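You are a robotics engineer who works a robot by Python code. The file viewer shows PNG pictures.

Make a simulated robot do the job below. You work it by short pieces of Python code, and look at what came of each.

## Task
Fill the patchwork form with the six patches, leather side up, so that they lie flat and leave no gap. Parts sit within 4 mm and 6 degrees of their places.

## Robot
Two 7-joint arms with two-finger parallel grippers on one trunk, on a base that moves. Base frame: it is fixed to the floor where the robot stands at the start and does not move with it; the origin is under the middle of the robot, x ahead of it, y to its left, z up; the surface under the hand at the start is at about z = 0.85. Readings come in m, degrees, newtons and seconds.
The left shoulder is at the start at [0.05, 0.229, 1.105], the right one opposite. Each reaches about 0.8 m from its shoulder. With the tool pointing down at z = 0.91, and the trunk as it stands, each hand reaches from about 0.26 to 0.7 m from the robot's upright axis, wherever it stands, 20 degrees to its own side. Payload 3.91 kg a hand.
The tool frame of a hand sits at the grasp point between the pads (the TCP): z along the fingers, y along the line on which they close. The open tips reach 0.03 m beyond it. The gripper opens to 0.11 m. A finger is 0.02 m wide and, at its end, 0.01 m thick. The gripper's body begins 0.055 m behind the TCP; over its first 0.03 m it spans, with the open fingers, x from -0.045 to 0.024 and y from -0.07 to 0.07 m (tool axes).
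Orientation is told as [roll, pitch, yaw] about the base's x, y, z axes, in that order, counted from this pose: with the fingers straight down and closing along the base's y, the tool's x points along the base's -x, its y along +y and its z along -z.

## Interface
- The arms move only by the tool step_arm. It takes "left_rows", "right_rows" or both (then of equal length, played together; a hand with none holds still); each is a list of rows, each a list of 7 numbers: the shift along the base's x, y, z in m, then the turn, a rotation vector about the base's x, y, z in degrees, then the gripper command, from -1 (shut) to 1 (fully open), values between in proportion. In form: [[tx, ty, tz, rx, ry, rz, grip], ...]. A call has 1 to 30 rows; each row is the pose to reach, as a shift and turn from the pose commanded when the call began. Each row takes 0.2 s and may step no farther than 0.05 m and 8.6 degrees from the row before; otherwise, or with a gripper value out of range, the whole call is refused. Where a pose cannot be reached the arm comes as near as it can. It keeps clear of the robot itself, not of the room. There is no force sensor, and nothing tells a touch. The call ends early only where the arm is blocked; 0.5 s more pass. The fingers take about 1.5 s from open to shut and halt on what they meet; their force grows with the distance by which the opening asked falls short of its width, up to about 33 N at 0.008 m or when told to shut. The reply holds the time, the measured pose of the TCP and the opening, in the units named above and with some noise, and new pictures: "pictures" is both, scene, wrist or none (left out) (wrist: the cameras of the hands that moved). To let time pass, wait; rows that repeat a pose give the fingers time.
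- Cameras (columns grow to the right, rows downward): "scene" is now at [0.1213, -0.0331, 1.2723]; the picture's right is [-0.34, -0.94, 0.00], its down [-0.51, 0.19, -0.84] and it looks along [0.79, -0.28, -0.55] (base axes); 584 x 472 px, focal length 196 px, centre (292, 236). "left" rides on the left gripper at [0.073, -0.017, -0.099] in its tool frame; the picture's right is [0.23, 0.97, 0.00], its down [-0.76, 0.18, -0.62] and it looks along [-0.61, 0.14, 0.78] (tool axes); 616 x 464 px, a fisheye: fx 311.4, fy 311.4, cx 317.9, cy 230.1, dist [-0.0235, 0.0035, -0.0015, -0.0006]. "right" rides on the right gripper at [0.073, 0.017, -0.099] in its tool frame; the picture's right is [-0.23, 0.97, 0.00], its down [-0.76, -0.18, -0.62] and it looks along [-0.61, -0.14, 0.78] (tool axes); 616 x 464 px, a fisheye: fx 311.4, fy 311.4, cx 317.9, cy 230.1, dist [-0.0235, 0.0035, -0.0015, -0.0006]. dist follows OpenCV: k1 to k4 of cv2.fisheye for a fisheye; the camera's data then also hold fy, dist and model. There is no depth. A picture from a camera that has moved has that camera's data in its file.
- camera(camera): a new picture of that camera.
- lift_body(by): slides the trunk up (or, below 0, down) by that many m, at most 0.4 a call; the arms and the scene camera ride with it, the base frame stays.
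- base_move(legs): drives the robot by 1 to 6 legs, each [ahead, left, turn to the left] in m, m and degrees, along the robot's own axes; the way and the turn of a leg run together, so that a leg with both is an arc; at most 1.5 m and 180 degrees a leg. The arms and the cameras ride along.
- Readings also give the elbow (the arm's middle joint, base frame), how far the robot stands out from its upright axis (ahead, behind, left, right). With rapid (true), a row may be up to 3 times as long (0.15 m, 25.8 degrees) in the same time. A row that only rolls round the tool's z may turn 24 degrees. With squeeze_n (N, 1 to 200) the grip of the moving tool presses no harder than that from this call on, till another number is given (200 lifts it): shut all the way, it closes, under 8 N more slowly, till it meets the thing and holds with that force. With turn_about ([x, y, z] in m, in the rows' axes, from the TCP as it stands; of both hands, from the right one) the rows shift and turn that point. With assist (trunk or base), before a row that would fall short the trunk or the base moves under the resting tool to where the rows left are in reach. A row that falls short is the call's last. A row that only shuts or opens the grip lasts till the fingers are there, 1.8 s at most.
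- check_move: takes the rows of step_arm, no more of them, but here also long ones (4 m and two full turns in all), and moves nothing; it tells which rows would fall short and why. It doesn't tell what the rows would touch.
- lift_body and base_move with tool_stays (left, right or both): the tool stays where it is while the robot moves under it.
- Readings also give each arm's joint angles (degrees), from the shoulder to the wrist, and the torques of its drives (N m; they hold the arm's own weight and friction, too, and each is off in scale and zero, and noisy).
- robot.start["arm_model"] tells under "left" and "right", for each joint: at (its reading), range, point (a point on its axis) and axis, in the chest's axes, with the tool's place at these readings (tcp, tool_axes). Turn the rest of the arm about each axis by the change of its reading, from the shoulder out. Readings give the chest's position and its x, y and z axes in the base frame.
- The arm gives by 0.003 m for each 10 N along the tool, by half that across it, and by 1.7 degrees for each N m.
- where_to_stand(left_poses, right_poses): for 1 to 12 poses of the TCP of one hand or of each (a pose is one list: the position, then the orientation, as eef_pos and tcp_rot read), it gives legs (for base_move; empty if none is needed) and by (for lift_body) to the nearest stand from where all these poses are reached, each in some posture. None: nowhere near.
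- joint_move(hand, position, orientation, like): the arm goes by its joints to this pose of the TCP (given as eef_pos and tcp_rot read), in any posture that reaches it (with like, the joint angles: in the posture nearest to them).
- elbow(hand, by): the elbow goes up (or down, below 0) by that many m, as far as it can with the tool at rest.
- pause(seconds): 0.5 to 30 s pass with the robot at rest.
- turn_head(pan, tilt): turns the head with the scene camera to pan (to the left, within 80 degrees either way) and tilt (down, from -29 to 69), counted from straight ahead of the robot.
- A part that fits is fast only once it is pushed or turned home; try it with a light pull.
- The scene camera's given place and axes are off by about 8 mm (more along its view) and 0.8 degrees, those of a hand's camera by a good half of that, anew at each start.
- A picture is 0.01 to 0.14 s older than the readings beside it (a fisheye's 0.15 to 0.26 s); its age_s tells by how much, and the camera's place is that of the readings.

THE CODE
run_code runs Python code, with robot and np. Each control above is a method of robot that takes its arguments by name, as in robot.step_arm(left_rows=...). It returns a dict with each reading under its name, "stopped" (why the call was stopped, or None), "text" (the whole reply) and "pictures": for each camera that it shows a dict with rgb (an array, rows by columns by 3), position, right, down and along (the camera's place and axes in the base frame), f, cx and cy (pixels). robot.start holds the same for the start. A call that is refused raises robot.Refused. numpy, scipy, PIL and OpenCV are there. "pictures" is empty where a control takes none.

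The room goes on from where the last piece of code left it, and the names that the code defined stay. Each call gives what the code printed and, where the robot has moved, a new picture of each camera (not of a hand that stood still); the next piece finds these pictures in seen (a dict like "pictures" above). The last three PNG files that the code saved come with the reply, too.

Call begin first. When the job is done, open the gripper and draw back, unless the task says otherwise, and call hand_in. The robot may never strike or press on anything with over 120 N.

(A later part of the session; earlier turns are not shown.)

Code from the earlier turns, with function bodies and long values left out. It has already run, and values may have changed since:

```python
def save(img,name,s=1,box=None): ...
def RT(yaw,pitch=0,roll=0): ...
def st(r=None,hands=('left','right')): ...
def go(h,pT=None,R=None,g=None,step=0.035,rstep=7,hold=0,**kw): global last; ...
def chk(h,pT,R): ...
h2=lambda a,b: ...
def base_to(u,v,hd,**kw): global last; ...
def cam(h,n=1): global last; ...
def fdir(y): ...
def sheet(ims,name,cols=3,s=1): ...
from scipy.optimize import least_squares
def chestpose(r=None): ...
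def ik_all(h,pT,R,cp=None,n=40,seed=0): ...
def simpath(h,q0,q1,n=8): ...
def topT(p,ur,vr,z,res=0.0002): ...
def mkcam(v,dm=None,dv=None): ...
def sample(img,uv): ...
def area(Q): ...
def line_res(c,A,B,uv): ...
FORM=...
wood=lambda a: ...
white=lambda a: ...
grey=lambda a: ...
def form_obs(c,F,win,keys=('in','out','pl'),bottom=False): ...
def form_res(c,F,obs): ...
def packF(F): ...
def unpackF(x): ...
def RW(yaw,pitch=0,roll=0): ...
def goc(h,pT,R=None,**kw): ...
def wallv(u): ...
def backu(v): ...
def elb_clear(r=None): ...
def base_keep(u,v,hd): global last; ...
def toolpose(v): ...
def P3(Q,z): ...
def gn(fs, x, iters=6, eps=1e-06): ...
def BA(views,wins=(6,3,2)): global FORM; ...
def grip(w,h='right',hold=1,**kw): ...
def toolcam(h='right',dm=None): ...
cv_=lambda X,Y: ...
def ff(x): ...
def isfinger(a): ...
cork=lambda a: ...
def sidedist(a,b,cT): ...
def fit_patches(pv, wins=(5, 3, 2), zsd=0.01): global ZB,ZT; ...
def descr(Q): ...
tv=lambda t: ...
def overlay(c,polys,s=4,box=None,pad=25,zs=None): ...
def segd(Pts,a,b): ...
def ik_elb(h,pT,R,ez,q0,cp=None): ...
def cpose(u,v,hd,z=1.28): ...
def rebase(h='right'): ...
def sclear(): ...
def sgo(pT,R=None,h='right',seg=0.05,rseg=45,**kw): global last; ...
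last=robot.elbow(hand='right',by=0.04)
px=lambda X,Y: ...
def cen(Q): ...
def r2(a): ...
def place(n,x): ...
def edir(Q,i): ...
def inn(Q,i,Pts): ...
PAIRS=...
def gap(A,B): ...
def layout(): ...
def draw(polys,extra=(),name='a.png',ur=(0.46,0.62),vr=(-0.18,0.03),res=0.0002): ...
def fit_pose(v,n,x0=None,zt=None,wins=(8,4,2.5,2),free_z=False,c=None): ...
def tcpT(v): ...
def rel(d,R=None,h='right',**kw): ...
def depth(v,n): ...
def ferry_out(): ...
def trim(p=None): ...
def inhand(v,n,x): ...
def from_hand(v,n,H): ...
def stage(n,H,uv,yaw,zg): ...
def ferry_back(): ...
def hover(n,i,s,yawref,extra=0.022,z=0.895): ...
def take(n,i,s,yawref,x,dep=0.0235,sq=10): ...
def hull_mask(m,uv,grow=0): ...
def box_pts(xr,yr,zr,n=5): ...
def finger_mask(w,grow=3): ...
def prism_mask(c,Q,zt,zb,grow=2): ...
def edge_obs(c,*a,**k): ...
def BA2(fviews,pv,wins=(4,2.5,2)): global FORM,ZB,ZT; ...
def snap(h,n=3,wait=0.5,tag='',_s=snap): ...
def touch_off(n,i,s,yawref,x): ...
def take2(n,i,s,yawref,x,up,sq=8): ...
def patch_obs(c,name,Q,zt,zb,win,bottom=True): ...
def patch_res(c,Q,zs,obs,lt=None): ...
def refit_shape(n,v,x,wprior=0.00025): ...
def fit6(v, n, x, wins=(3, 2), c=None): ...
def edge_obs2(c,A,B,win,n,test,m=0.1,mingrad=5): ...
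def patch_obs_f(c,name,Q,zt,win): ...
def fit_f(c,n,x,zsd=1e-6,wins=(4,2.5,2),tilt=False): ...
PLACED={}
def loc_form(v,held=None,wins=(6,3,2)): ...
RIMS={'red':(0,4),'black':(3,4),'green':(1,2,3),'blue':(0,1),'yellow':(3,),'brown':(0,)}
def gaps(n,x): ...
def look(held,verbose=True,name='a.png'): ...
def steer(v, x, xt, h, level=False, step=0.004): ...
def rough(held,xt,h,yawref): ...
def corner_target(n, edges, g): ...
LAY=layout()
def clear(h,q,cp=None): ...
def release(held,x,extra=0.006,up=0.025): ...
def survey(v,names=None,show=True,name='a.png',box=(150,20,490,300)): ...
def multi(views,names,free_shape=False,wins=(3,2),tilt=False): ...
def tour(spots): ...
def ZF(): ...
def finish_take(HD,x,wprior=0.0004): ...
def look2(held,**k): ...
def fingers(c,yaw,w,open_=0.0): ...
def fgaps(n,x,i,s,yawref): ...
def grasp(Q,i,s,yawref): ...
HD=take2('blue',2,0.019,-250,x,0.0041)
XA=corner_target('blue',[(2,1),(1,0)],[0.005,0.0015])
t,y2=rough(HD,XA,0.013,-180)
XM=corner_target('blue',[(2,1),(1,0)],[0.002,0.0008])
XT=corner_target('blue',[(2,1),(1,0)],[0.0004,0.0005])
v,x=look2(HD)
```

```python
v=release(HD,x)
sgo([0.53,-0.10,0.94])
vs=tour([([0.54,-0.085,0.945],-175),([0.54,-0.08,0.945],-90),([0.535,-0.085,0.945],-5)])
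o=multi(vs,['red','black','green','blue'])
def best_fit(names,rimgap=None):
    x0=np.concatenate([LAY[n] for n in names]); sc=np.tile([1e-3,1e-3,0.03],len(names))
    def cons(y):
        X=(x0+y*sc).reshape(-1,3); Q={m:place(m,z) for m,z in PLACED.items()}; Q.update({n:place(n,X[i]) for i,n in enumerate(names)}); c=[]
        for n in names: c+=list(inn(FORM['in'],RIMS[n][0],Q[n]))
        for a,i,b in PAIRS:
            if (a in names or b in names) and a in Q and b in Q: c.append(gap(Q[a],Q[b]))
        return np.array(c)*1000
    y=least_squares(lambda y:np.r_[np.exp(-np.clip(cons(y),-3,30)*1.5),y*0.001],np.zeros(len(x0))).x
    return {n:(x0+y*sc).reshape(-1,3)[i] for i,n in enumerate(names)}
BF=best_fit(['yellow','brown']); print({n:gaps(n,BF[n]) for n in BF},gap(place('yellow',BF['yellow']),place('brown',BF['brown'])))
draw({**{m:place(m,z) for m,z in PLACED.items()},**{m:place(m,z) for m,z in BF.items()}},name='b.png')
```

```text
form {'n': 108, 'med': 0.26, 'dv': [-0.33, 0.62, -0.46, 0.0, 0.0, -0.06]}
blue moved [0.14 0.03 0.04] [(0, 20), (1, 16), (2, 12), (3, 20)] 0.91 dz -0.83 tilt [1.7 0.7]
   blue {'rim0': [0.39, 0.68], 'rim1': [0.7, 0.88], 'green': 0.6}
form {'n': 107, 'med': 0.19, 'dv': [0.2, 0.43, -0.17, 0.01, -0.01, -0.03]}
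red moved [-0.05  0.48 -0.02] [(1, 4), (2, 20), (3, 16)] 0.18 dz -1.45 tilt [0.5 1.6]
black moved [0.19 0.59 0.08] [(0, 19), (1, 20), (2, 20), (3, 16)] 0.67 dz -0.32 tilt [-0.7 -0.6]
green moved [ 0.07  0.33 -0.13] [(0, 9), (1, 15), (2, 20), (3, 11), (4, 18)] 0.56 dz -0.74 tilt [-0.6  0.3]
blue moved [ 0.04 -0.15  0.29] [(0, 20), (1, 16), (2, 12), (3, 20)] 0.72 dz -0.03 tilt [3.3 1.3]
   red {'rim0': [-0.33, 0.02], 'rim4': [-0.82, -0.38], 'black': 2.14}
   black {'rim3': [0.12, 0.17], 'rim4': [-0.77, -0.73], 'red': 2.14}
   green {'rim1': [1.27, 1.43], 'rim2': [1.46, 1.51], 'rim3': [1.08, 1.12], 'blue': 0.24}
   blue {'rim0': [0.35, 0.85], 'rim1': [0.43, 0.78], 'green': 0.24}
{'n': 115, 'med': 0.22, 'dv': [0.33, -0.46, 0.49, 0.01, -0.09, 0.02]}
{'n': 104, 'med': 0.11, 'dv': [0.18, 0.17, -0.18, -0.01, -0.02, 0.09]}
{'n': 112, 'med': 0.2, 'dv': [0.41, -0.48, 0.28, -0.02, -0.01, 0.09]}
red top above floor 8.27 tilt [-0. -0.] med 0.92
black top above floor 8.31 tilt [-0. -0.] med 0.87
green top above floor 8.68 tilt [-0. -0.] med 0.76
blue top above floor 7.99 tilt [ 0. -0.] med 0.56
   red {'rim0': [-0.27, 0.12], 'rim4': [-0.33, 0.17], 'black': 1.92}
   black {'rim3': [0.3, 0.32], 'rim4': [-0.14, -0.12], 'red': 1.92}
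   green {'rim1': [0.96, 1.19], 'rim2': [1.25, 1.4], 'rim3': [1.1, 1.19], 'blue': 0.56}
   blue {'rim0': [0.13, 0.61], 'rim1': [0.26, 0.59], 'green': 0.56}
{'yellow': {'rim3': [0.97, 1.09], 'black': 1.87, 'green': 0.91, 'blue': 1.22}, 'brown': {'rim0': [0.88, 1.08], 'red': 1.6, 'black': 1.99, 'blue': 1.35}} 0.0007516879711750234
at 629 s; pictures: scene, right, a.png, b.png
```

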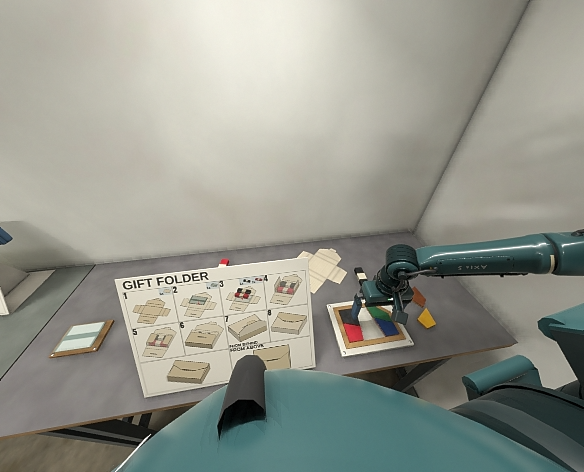

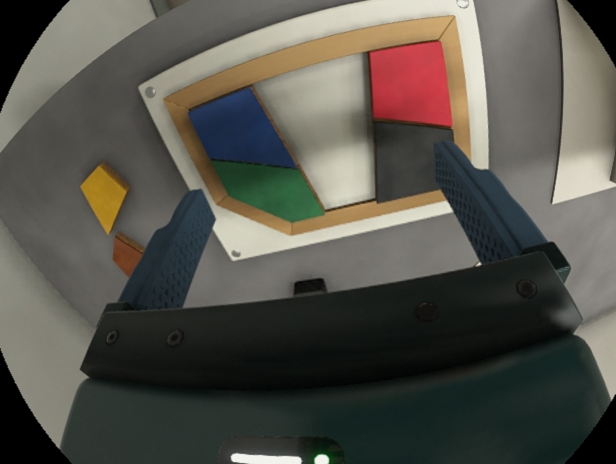

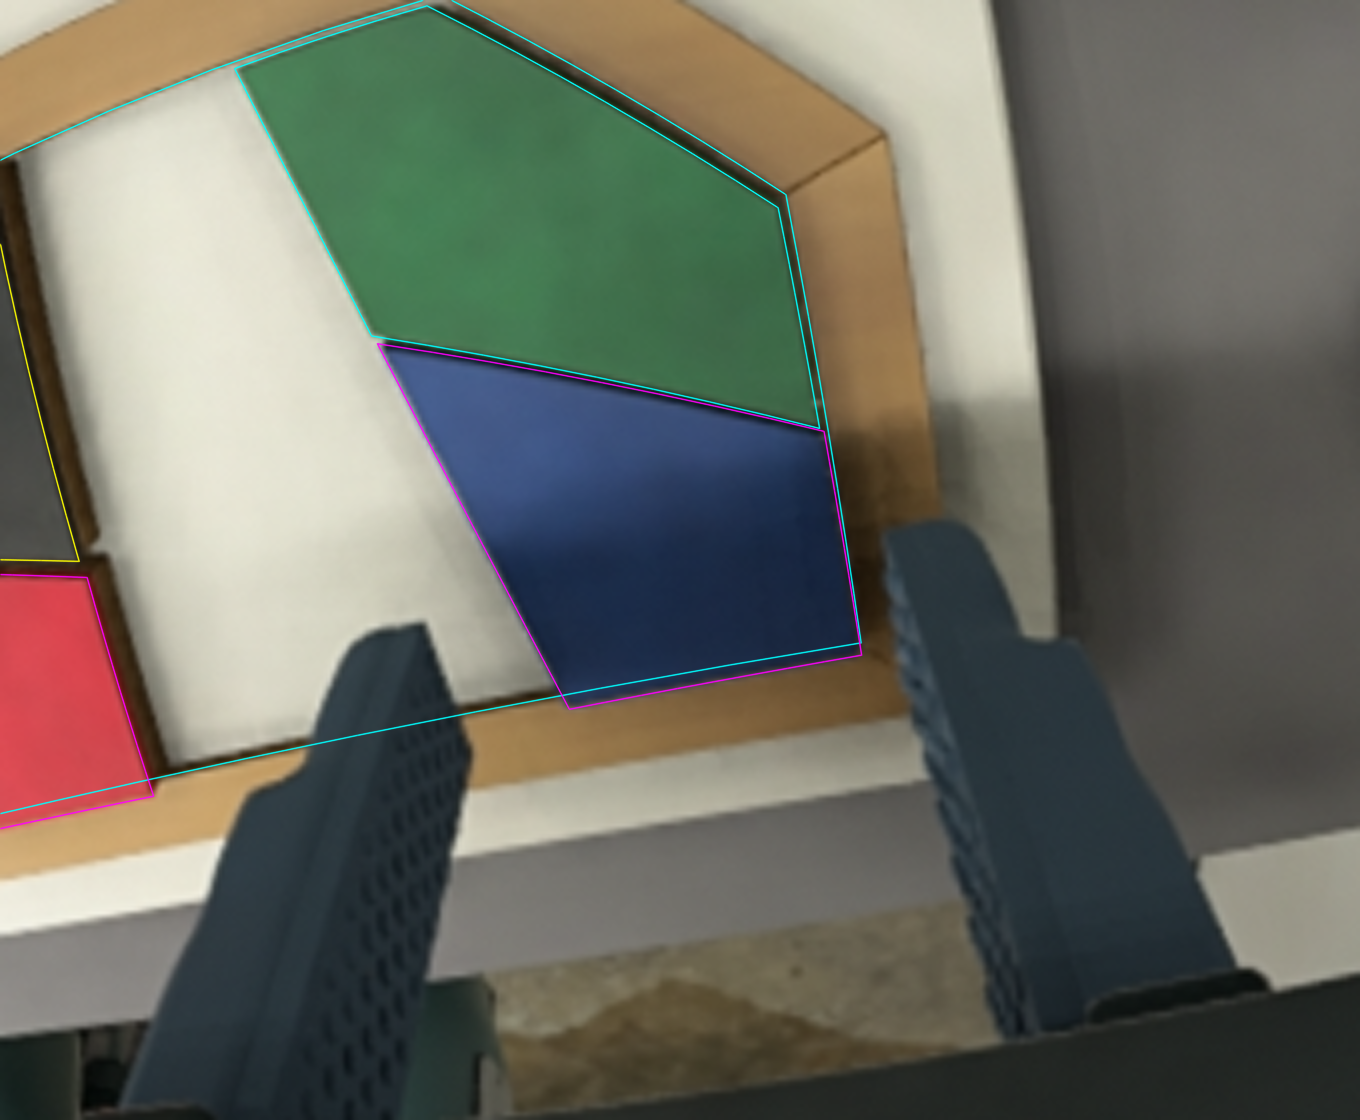

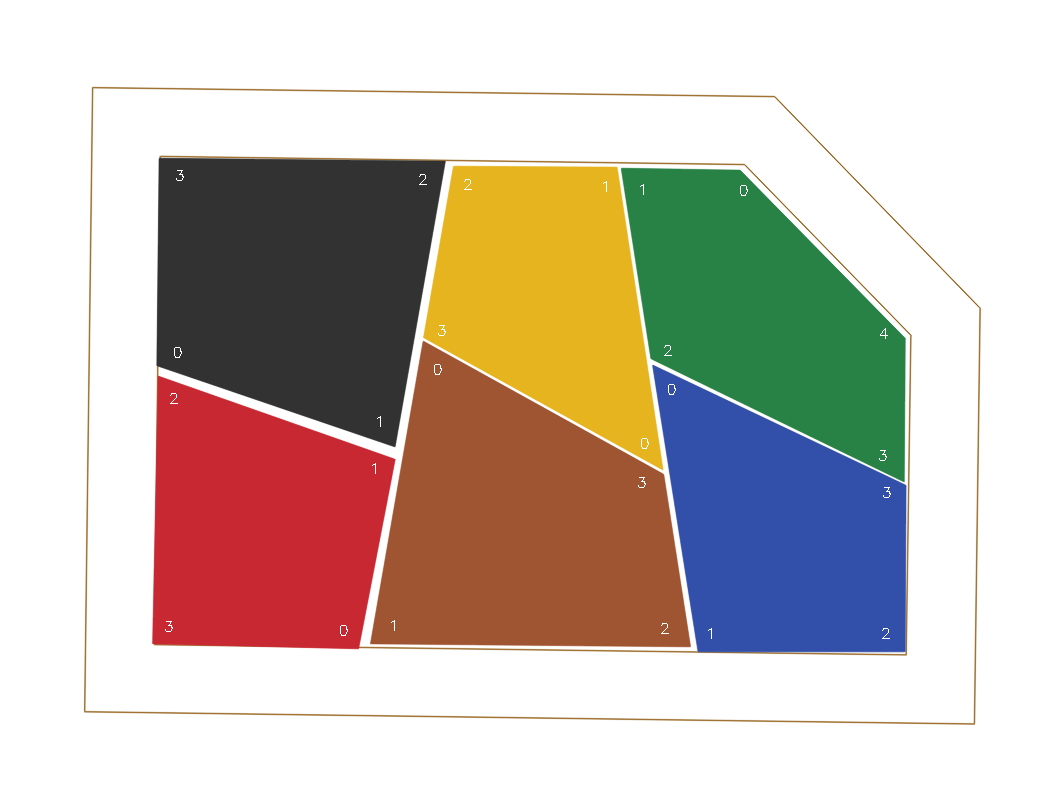

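```python
sgo([0.53,-0.2,0.95],RT(-60)); p,x=hover('yellow',0,0.036,-60)
HD=take2('yellow',0,0.036,-60,x,0.0052); finish_take(HD,x)
```

```text
[ 0.51965685 -0.27001857] -60.00033776131431 0.04325339240037738
[-2.17351819e-04  1.24992093e-03 -3.33109028e-03 -1.56376331e-08] {'n': [(0, 20), (1, 13), (2, 13), (3, 20)], 'med': 0.47, 'sd': [0.04, 0.05, 2.05, 0.0]}
[ 0.52225145 -0.26562734 -0.00114689  0.85873946] {'n': [(0, 20), (1, 13), (2, 13), (3, 20)], 'med': 0.17, 'sd': [0.04, 0.09, 1.64, 0.15]} [ 0.51894255 -0.26876213  0.89562095]
right T [ 0.5183 -0.2686  0.8953] rpyT [  0.2  -0.5 -60.2] w 0.0653 elbT [ 0.287 -0.339  1.271] q [77.7, 91.8, -116.6, 104.2, -101.1, 52.1, -97.5]
chestT [0.179 0.192 1.282] hdgT 6.0 t 637.1
sign 0.26499454943869205
cmd 0.8845 read 0.8849 depth 0.0255 [4.06, 2.68, 4.3, 1.05]
cmd 0.8832 read 0.8840 depth 0.0245 [4.2, 2.92, 4.26, 1.1]
cmd 0.8819 read 0.8822 depth 0.0230 [4.25, 3.0, 4.25, 1.11]
cmd 0.8806 read 0.8807 depth 0.0220 [4.21, 3.01, 4.21, 1.06]
cmd 0.8793 read 0.8805 depth 0.0214 [3.82, 2.74, 3.71, 1.15]
cmd 0.8780 read 0.8804 depth 0.0213 [3.26, 2.42, 3.26, 1.06]
up 4.42 off [-0.84 -0.21] -0.33
up 5.47 off [ 0.09 -0.5 ] 0.24
up 5.47 off [0.19 0.52] 0.16
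up 4.54 off [ 0.03 -0.01] -0.3
width 0.0424 expected 0.0433 up 0.005498060568081331 {'n': [(0, 3), (1, 13), (2, 11), (3, 20)], 'med': 0.14, 'sd': [0.05, 0.13, 2.55, 0.23]} moved [0.73 0.45 0.34 0.49]
after lift 0.0424 [-0.04  0.21  0.89  0.28] {'n': [(0, 3), (1, 13), (2, 11), (3, 20)], 'med': 0.32, 'sd': [0.05, 0.14, 2.56, 0.23]}
yellow old ('L', array([61.1, 32.6, 34.9, 54.6]), 'ang@v', array([ 52.4,  99.2,  99.3, 109.1]), 'area', 1884)
yellow new ('L', array([61.1, 32.6, 34.9, 54.5]), 'ang@v', array([ 52.5,  99.1,  99.4, 108.9]), 'area', 1883)
DT 0.021247202510889962
pre up 4.53 0.19 [(0, 20), (1, 13), (2, 13), (3, 20)] tilt [ 0.17 -0.17] [0.32 0.33] 0.15 tooltilt [  0.1    0.32 -59.78]
p up 5.54 0.2 [(0, 3), (1, 13), (2, 11), (3, 20)] tilt [0.37 0.08] [0.55 0.39] 0.11 tooltilt [  0.21   0.35 -60.29]
p2 up 5.26 0.28 [(0, 3), (1, 13), (2, 11), (3, 20)] tilt [ 0.46 -0.58] [0.55 0.41] 0.15 tooltilt [  0.24   0.32 -60.28]
[[-35.7  21.8  26.4]
 [ 25.5  21.6  26.7]
 [ 30.5 -10.6  26.6]
 [ -2.7 -21.6  26.4]]
at 659 s; pictures: scene, right, a.png
```

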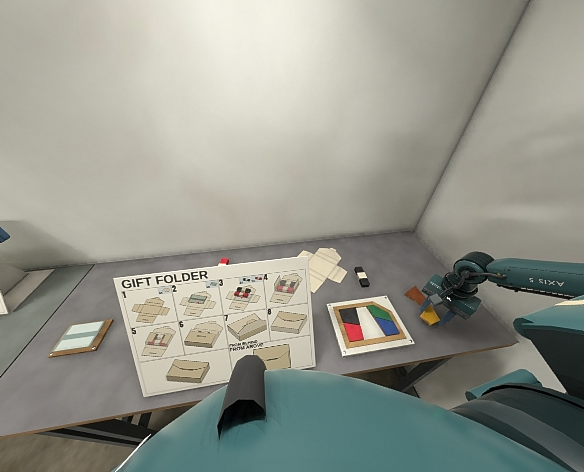

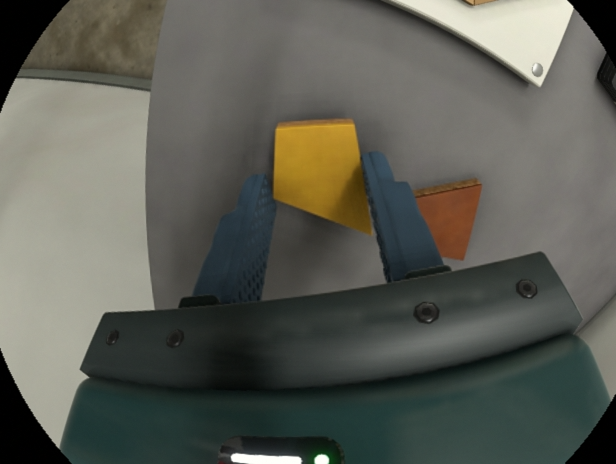

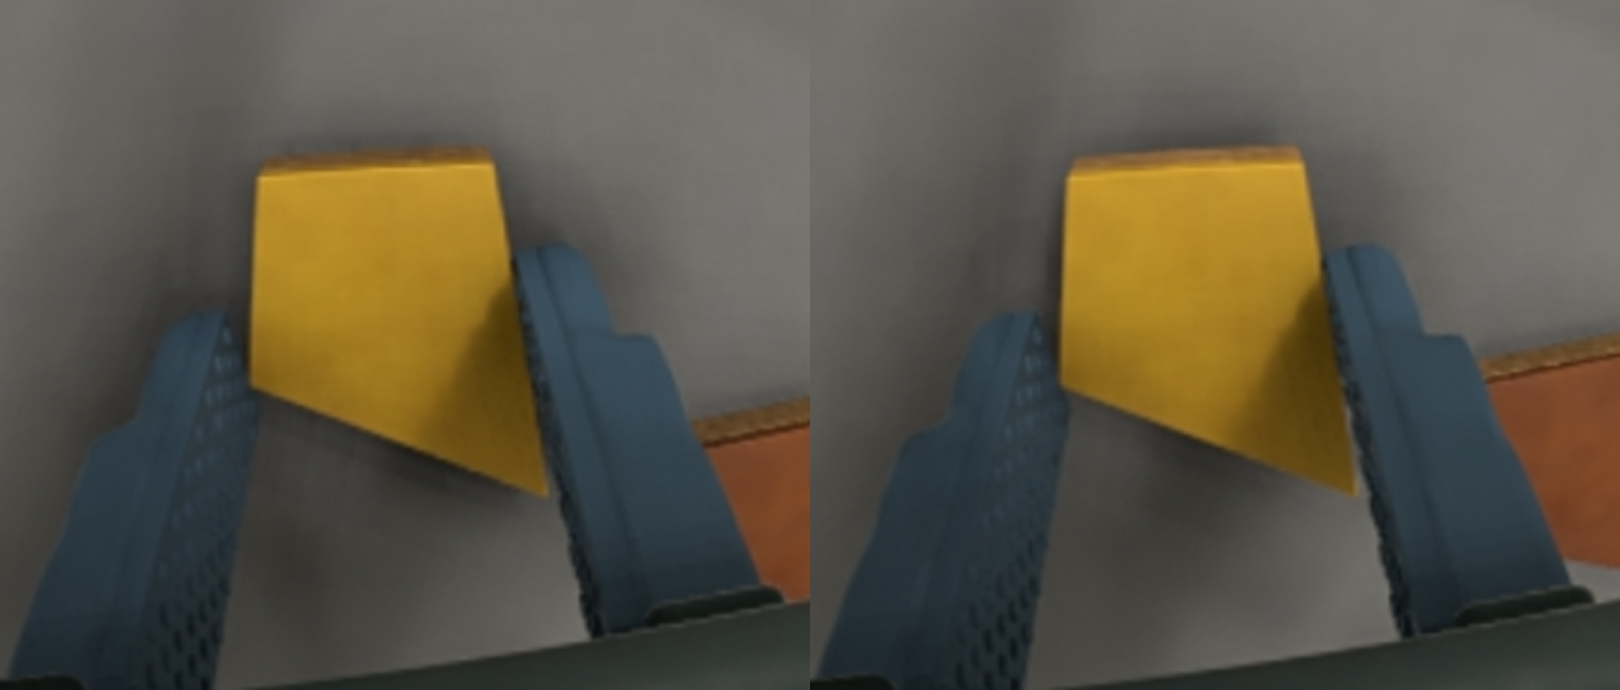

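```python
def slot_target(n,rimgap,sides):
    fe=RIMS[n][0]
    def f(x):
        Q=place(n,x); return np.r_[inn(FORM['in'],fe,Q[[1,2]])-rimgap,min(gap(Q,place(m,PLACED[m])) for m in sides[0])-min(gap(Q,place(m,PLACED[m])) for m in sides[1])]*1000
    return least_squares(f,BF[n],x_scale=[1e-3,1e-3,.02]).x
XT=slot_target('yellow',0.0009,(['black'],['green','blue'])); XA=slot_target('yellow',0.005,(['black'],['green','blue'])); print(gaps('yellow',XT),gaps('yellow',XA))
sgo([0.52,-0.27,0.915]); sgo([0.53,-0.17,0.92],RT(-130))
t,y2=rough(HD,XA,0.013,-170); sgo([*t[:2],0.92],RT(y2)); sgo(t); st(hands=['right'])
v,x=look2(HD); steer(v,x,XA,0.0095,level=True); v,x=look2(HD)
```

```text
{'rim3': [0.9, 0.9], 'black': 1.32, 'green': 1.32, 'blue': 1.84} {'rim3': [5.0, 5.0], 'black': 1.99, 'green': 1.99, 'blue': 2.48}
rough [ 0.55431493 -0.07502829  0.91045165] -171.91751542136672
right T [ 0.5542 -0.076   0.9107] rpyT [   0.     0.  -171.6] w 0.0424 elbT [ 0.408 -0.296  1.246] q [75.7, 68.3, -110.5, 116.5, -111.7, 62.9, 52.1]
chestT [0.179 0.19  1.284] hdgT 6.0 t 667.3
form {'n': 101, 'med': 0.23, 'dv': [-0.56, -0.25, 1.1, -0.03, -0.02, -0.02]} | patch {'n': [(0, 3), (1, 8), (2, 10), (3, 18)], 'med': 0.41, 'sd': [0.07, 0.04, 2.84, 0.0]} slip [ 0.11  0.04 -0.12] dzfree 0.55 
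  bottom 14.15 tips 19.54 above floor {'rim3': [5.02, 5.11], 'black': 3.27, 'green': 0.82, 'blue': 1.22} tilt [ 1.0000e-02  5.0000e-02 -1.7165e+02] w 0.0424
  by in-hand model {'rim3': [5.1, 5.25], 'black': 3.35, 'green': 0.85, 'blue': 1.17}
form {'n': 98, 'med': 0.24, 'dv': [-0.75, -0.08, -0.26, -0.04, -0.03, -0.02]} | patch {'n': [(0, 3), (1, 3), (2, 10), (3, 18)], 'med': 0.33, 'sd': [0.07, 0.05, 3.09, 0.0]} slip [-0.14  0.03  0.04] dzfree -0.65 
  bottom 9.37 tips 14.80 above floor {'rim3': [6.14, 6.28], 'black': 2.33, 'green': 1.9, 'blue': 2.52} tilt [-1.4000e-01 -4.5000e-01 -1.7219e+02] w 0.0424
  by in-hand model {'rim3': [5.99, 6.15], 'black': 2.33, 'green': 1.83, 'blue': 2.48}
at 670 s; pictures: scene, right, a.png
```

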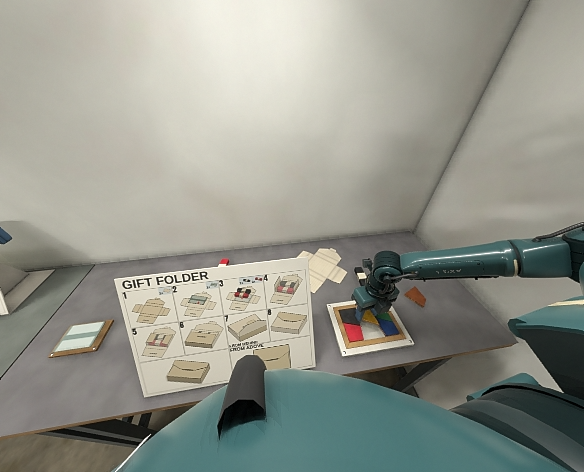

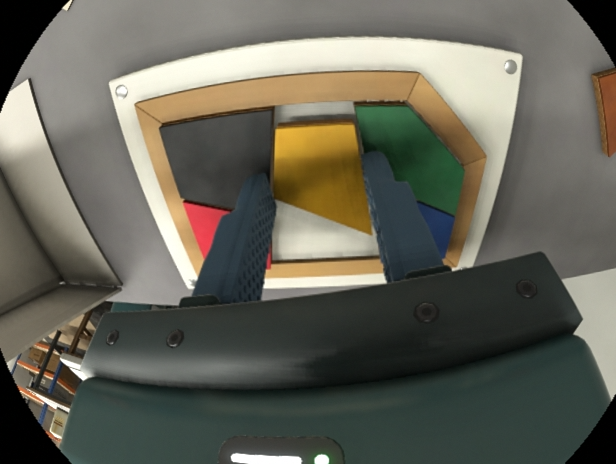

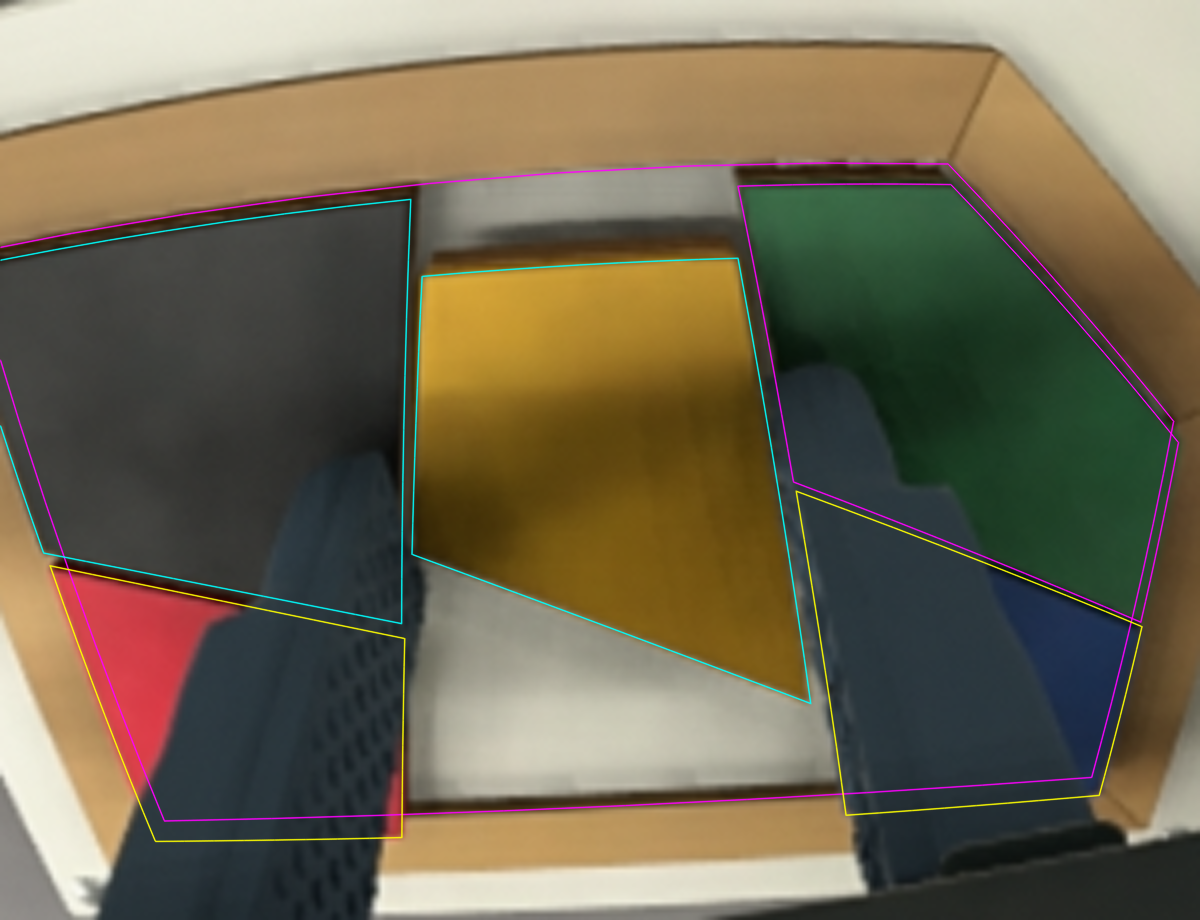

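```python
steer(v,x,XA,0.0045); v,x=look2(HD)
steer(v,x,XT,0.0042); v,x=look2(HD)
```

```text
form {'n': 91, 'med': 0.24, 'dv': [-0.06, -0.56, 0.21, -0.07, -0.07, -0.03]} | patch {'n': [(0, 3), (1, 6), (2, 10), (3, 18)], 'med': 0.38, 'sd': [0.07, 0.04, 2.98, 0.0]} slip [0.01 0.05 0.03] dzfree -0.50 
  bottom 4.83 tips 10.23 above floor {'rim3': [4.24, 4.3], 'black': 2.44, 'green': 1.36, 'blue': 1.79} tilt [-4.0000e-02 -1.1000e-01 -1.7185e+02] w 0.0424
  by in-hand model {'rim3': [4.26, 4.3], 'black': 2.49, 'green': 1.29, 'blue': 1.75}
form {'n': 81, 'med': 0.26, 'dv': [-0.92, 0.23, 0.53, -0.06, -0.06, -0.04]} | patch {'n': [(0, 3), (1, 10), (2, 2), (3, 18)], 'med': 0.57, 'sd': [0.08, 0.07, 3.05, 0.0]} slip [ 0.34  0.44 -0.35] dzfree 0.98 
  bottom 4.10 tips 9.51 above floor {'rim3': [0.45, 0.61], 'black': 0.68, 'green': 1.68, 'blue': 2.4} tilt [-2.0000e-02 -1.0000e-01 -1.7185e+02] w 0.0424
  by in-hand model {'rim3': [0.86, 0.9], 'black': 1.25, 'green': 1.43, 'blue': 1.9}
at 674 s; pictures: scene, right, a.png
```

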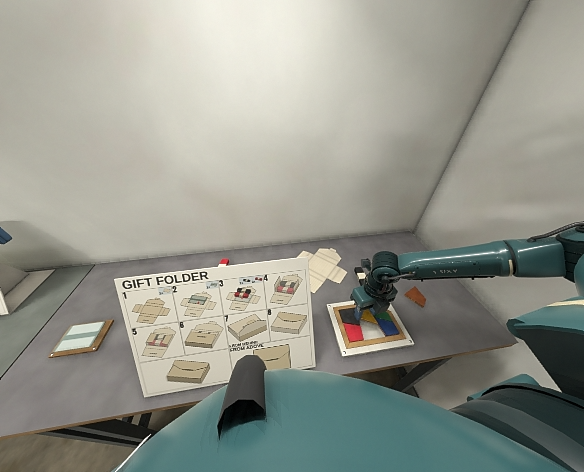

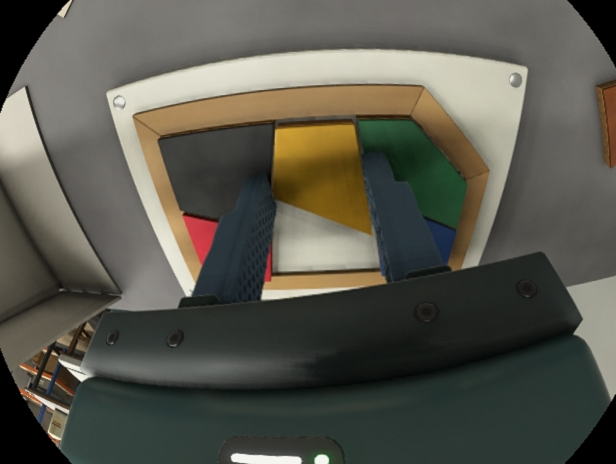

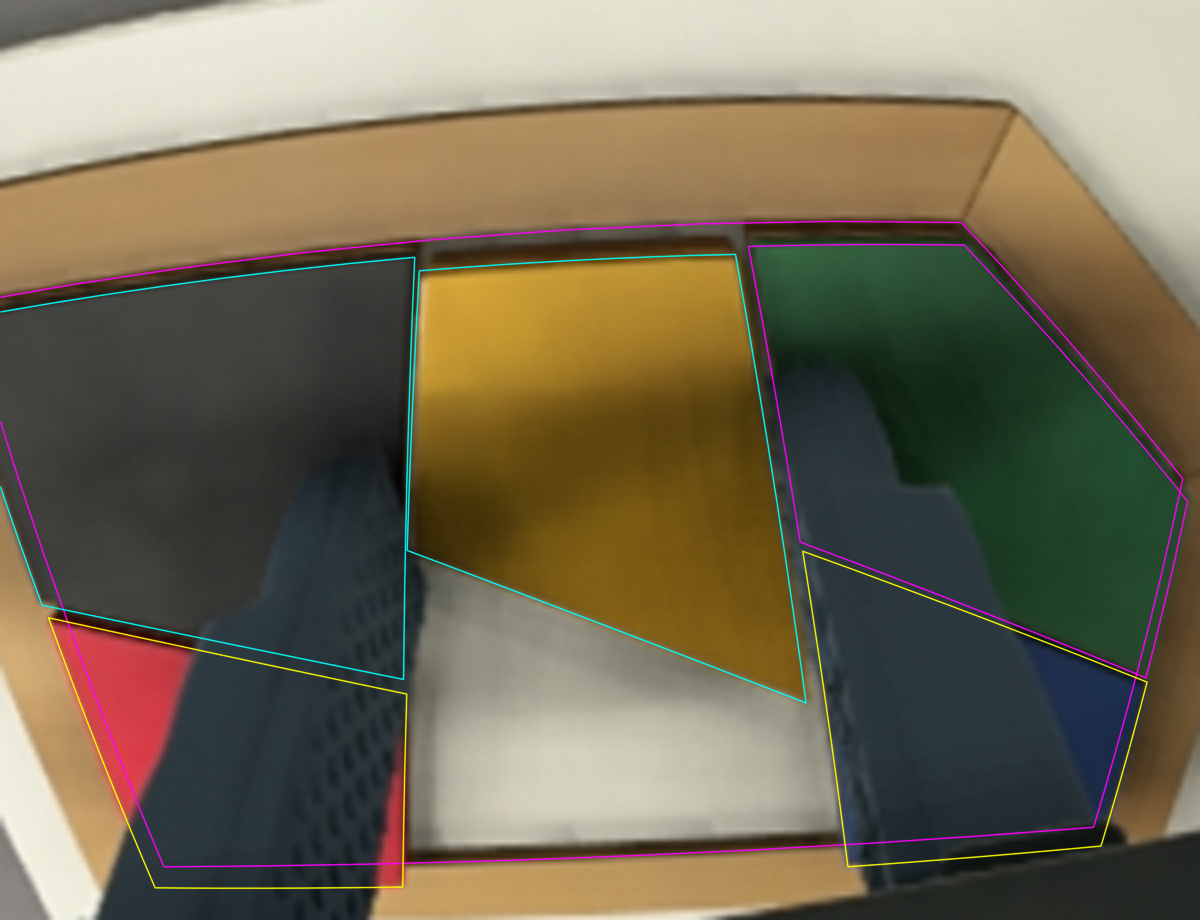

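```python
steer(v,x,x[:3],0.0029); v,x=look2(HD)
```

```text
form {'n': 81, 'med': 0.24, 'dv': [-0.94, 0.24, 0.51, -0.07, -0.06, -0.04]} | patch {'n': [(0, 3), (1, 9), (2, 5), (3, 18)], 'med': 0.47, 'sd': [0.07, 0.05, 3.0, 0.0]} slip [ 0.34  0.42 -0.36] dzfree 0.42 
  bottom 4.06 tips 9.46 above floor {'rim3': [0.43, 0.59], 'black': 0.67, 'green': 1.67, 'blue': 2.4} tilt [-1.0000e-02 -7.0000e-02 -1.7185e+02] w 0.0424
  by in-hand model {'rim3': [0.85, 0.88], 'black': 1.22, 'green': 1.45, 'blue': 1.92}
at 675 s; pictures: scene, a.png
```

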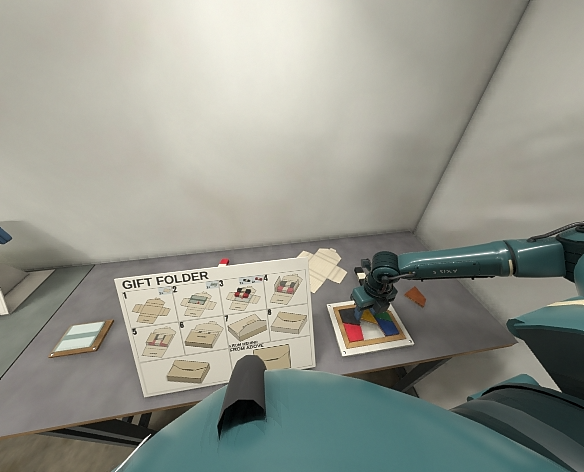

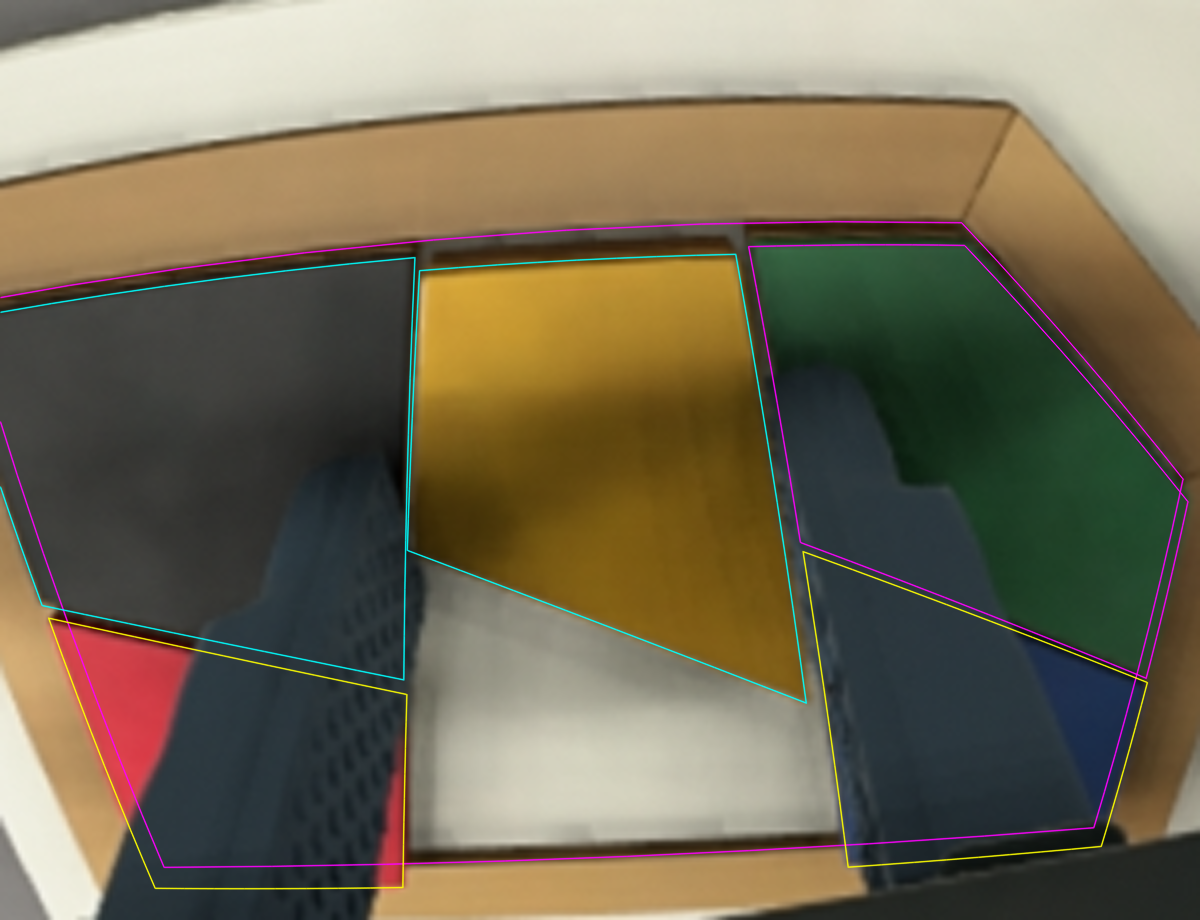

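```python
print(last['right_joint torques']); rel([0,0,-0.0008]); v,x=look2(HD); print(last['right_joint torques'])
```

```text
[7.17, 1.88, 3.96, 2.09, -0.03, -0.06, 0.05]
form {'n': 81, 'med': 0.25, 'dv': [-0.93, 0.26, 0.53, -0.06, -0.05, -0.04]} | patch {'n': [(0, 3), (1, 10), (2, 5), (3, 18)], 'med': 0.55, 'sd': [0.07, 0.05, 2.96, 0.0]} slip [ 0.33  0.4  -0.29] dzfree 0.54 
  bottom 4.05 tips 9.45 above floor {'rim3': [0.49, 0.62], 'black': 0.72, 'green': 1.68, 'blue': 2.36} tilt [-1.0000e-02 -0.0000e+00 -1.7185e+02] w 0.0424
  by in-hand model {'rim3': [0.87, 0.91], 'black': 1.23, 'green': 1.44, 'blue': 1.92}
[6.65, 1.58, 3.69, 1.83, -0.08, -0.19, 0.05]
at 676 s; pictures: scene, a.png
```

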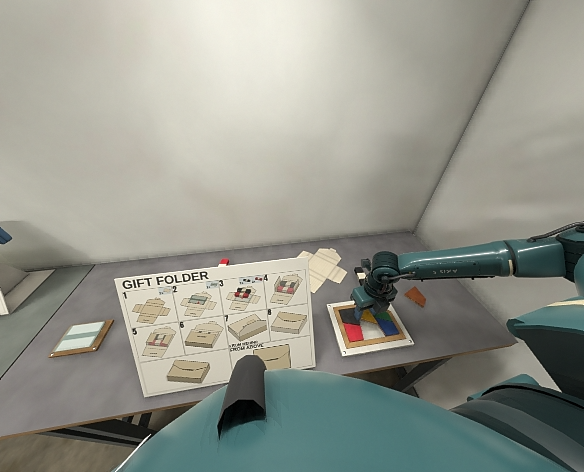

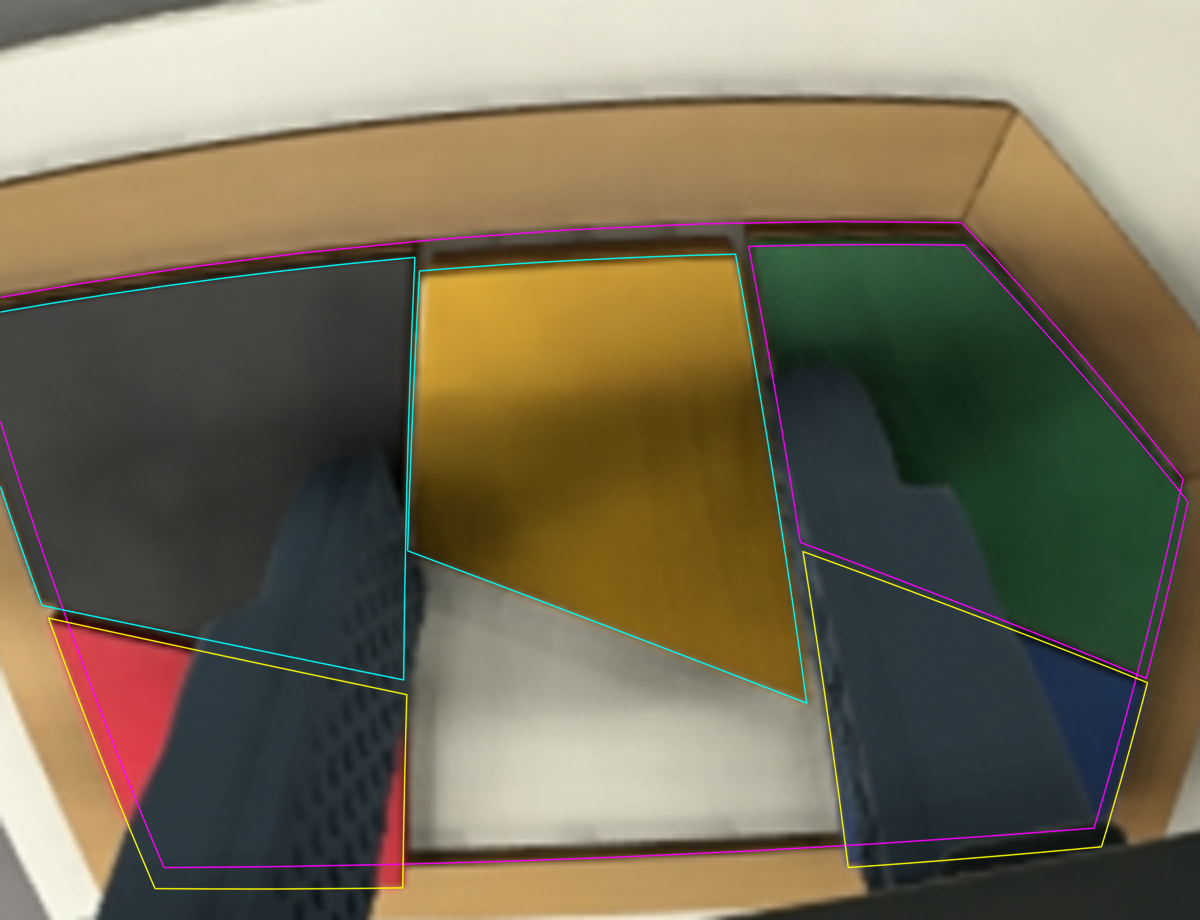

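```python
rel([0,0,0.0021]); v,x=look2(HD); print(last['right_joint torques'])
v=release(HD,x,extra=0.005)
```

```text
form {'n': 81, 'med': 0.25, 'dv': [-0.95, 0.25, 0.56, -0.06, -0.06, -0.04]} | patch {'n': [(0, 3), (1, 9), (2, 3), (3, 18)], 'med': 0.51, 'sd': [0.07, 0.06, 2.87, 0.0]} slip [ 0.39  0.45 -0.47] dzfree 1.07 
  bottom 4.14 tips 9.55 above floor {'rim3': [0.35, 0.58], 'black': 0.62, 'green': 1.64, 'blue': 2.45} tilt [-3.0000e-02 -1.0000e-01 -1.7185e+02] w 0.0424
  by in-hand model {'rim3': [0.85, 0.89], 'black': 1.24, 'green': 1.43, 'blue': 1.91}
[7.83, 1.83, 4.35, 2.33, -0.01, 0.07, 0.04]
form {'n': 78, 'med': 0.26, 'dv': [-0.89, 0.24, 0.55, -0.06, -0.05, -0.04]}
yellow moved [-0.36  0.16  1.02] [(0, 20), (1, 11), (2, 9), (3, 19)] 0.66 dz -2.16 tilt [-1.7  0.6]
   yellow {'rim3': [0.98, 1.6], 'black': 0.87, 'green': 1.69, 'blue': 1.66}
form {'n': 94, 'med': 0.18, 'dv': [0.11, -0.7, -0.06, -0.04, -0.04, 0.0]}
red moved [2.26 0.04 0.28] [(0, 15), (1, 7), (2, 10)] 0.22 dz 0.21 tilt [-1.  -0.5]
black moved [-0.18  0.1  -0.28] [(0, 9), (1, 9), (2, 20), (3, 16)] 0.38 dz -1.65 tilt [1.2 2.3]
green moved [ 0.03 -0.16 -0.01] [(0, 9), (1, 15), (2, 2), (3, 11), (4, 17)] 0.43 dz -0.95 tilt [-0.  -0.6]
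blue poorly seen [(0, 19), (1, 1), (2, 3), (3, 1)]
yellow moved [0.03 0.04 0.02] [(0, 20), (1, 13), (2, 12), (3, 20)] 0.36 dz 0.51 tilt [ 1.4 -0.7]
   red {'rim0': [2.09, 2.28], 'rim4': [-0.28, -0.04], 'black': -0.21}
   black {'rim3': [0.36, 0.62], 'rim4': [-0.3, -0.12], 'red': -0.21, 'yellow': 0.75}
   green {'rim1': [0.8, 1.02], 'rim2': [1.11, 1.25], 'rim3': [1.06, 1.14], 'blue': 0.65, 'yellow': 1.88}
   blue {'rim0': [0.13, 0.61], 'rim1': [0.26, 0.59], 'green': 0.65, 'yellow': 1.69}
   yellow {'rim3': [0.95, 1.58], 'black': 0.75, 'green': 1.88, 'blue': 1.69}
at 682 s; pictures: scene, right, a.png
```

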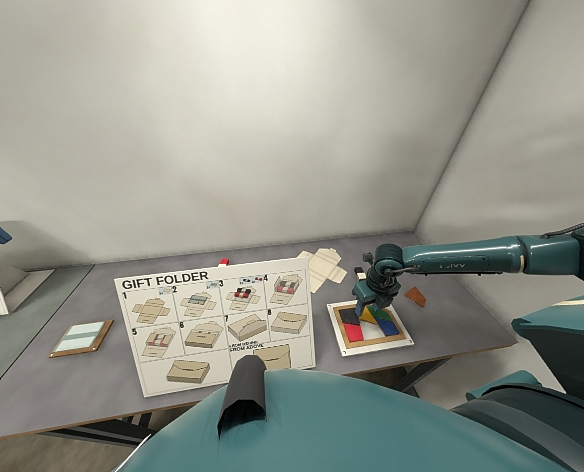

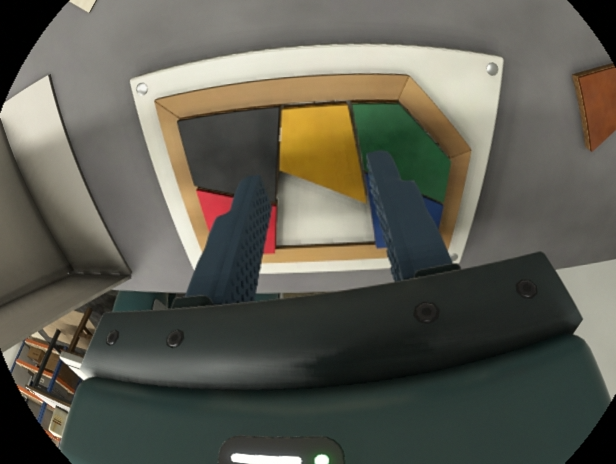

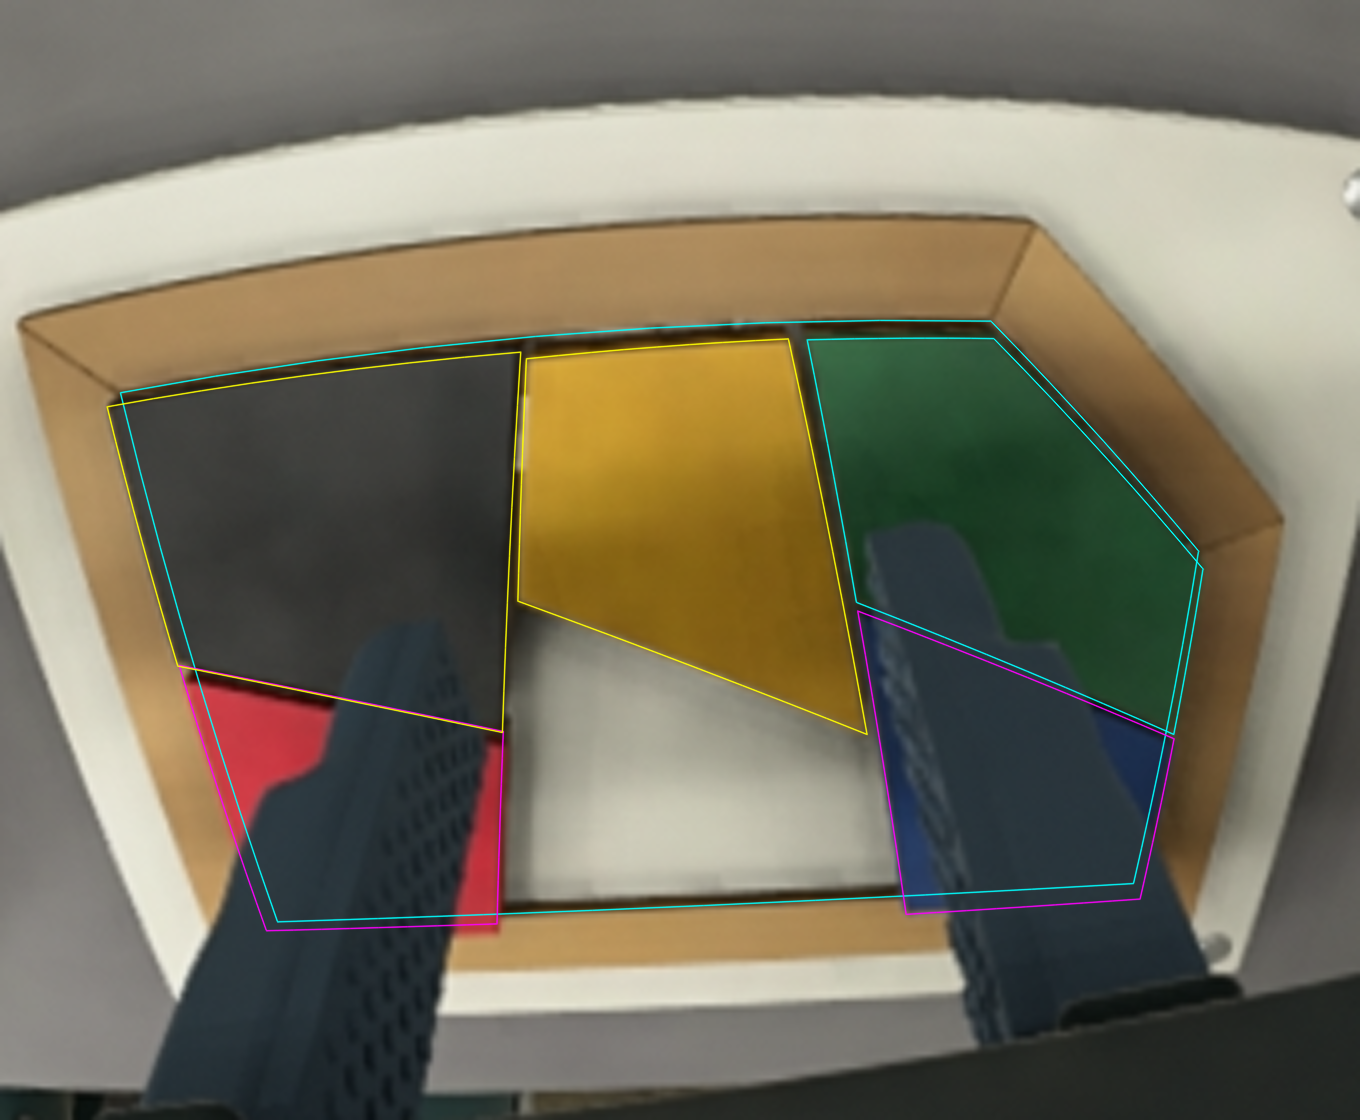

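```python
PLACED['red']=o['red'][:3].copy(); PLACED['black']=o['black'][:3].copy()
sgo([0.55,-0.08,0.94])
vs=tour([([0.54,-0.085,0.945],-175),([0.54,-0.08,0.945],-90),([0.535,-0.085,0.945],-5)])
o=multi(vs,['red','black','green','blue','yellow'])
BF.update(best_fit(['brown'])); print(gaps('brown',BF['brown']))
save(vs[2]['rgb'],'a.png',4,(140,0,480,280))
```

```text
{'n': 110, 'med': 0.24, 'dv': [-0.2, 0.22, -0.22, 0.02, -0.09, -0.0]}
{'n': 101, 'med': 0.1, 'dv': [-0.46, -0.23, 0.08, -0.01, -0.01, 0.13]}
{'n': 110, 'med': 0.19, 'dv': [0.12, -0.07, 0.39, 0.01, 0.03, 0.06]}
red top above floor 8.60 tilt [-0. -0.] med 0.96
black top above floor 8.61 tilt [-0. -0.] med 0.76
green top above floor 8.91 tilt [-0.  0.] med 0.72
blue top above floor 8.36 tilt [ 0. -0.] med 0.57
yellow top above floor 8.79 tilt [0. 0.] med 0.61
   red {'rim0': [0.0, 0.25], 'rim4': [-0.07, 0.24], 'black': 2.19}
   black {'rim3': [-0.07, -0.01], 'rim4': [0.02, 0.06], 'red': 2.19, 'yellow': 0.89}
   green {'rim1': [1.2, 1.29], 'rim2': [1.14, 1.21], 'rim3': [0.76, 0.78], 'blue': 0.46, 'yellow': 1.61}
   blue {'rim0': [0.35, 0.83], 'rim1': [0.41, 0.74], 'green': 0.46, 'yellow': 1.57}
   yellow {'rim3': [1.18, 1.72], 'black': 0.89, 'green': 1.61, 'blue': 1.57}
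{'rim0': [0.53, 1.38], 'red': 0.89, 'black': 1.03, 'blue': 1.6, 'yellow': 0.5}
at 694 s; pictures: scene, right, a.png
```

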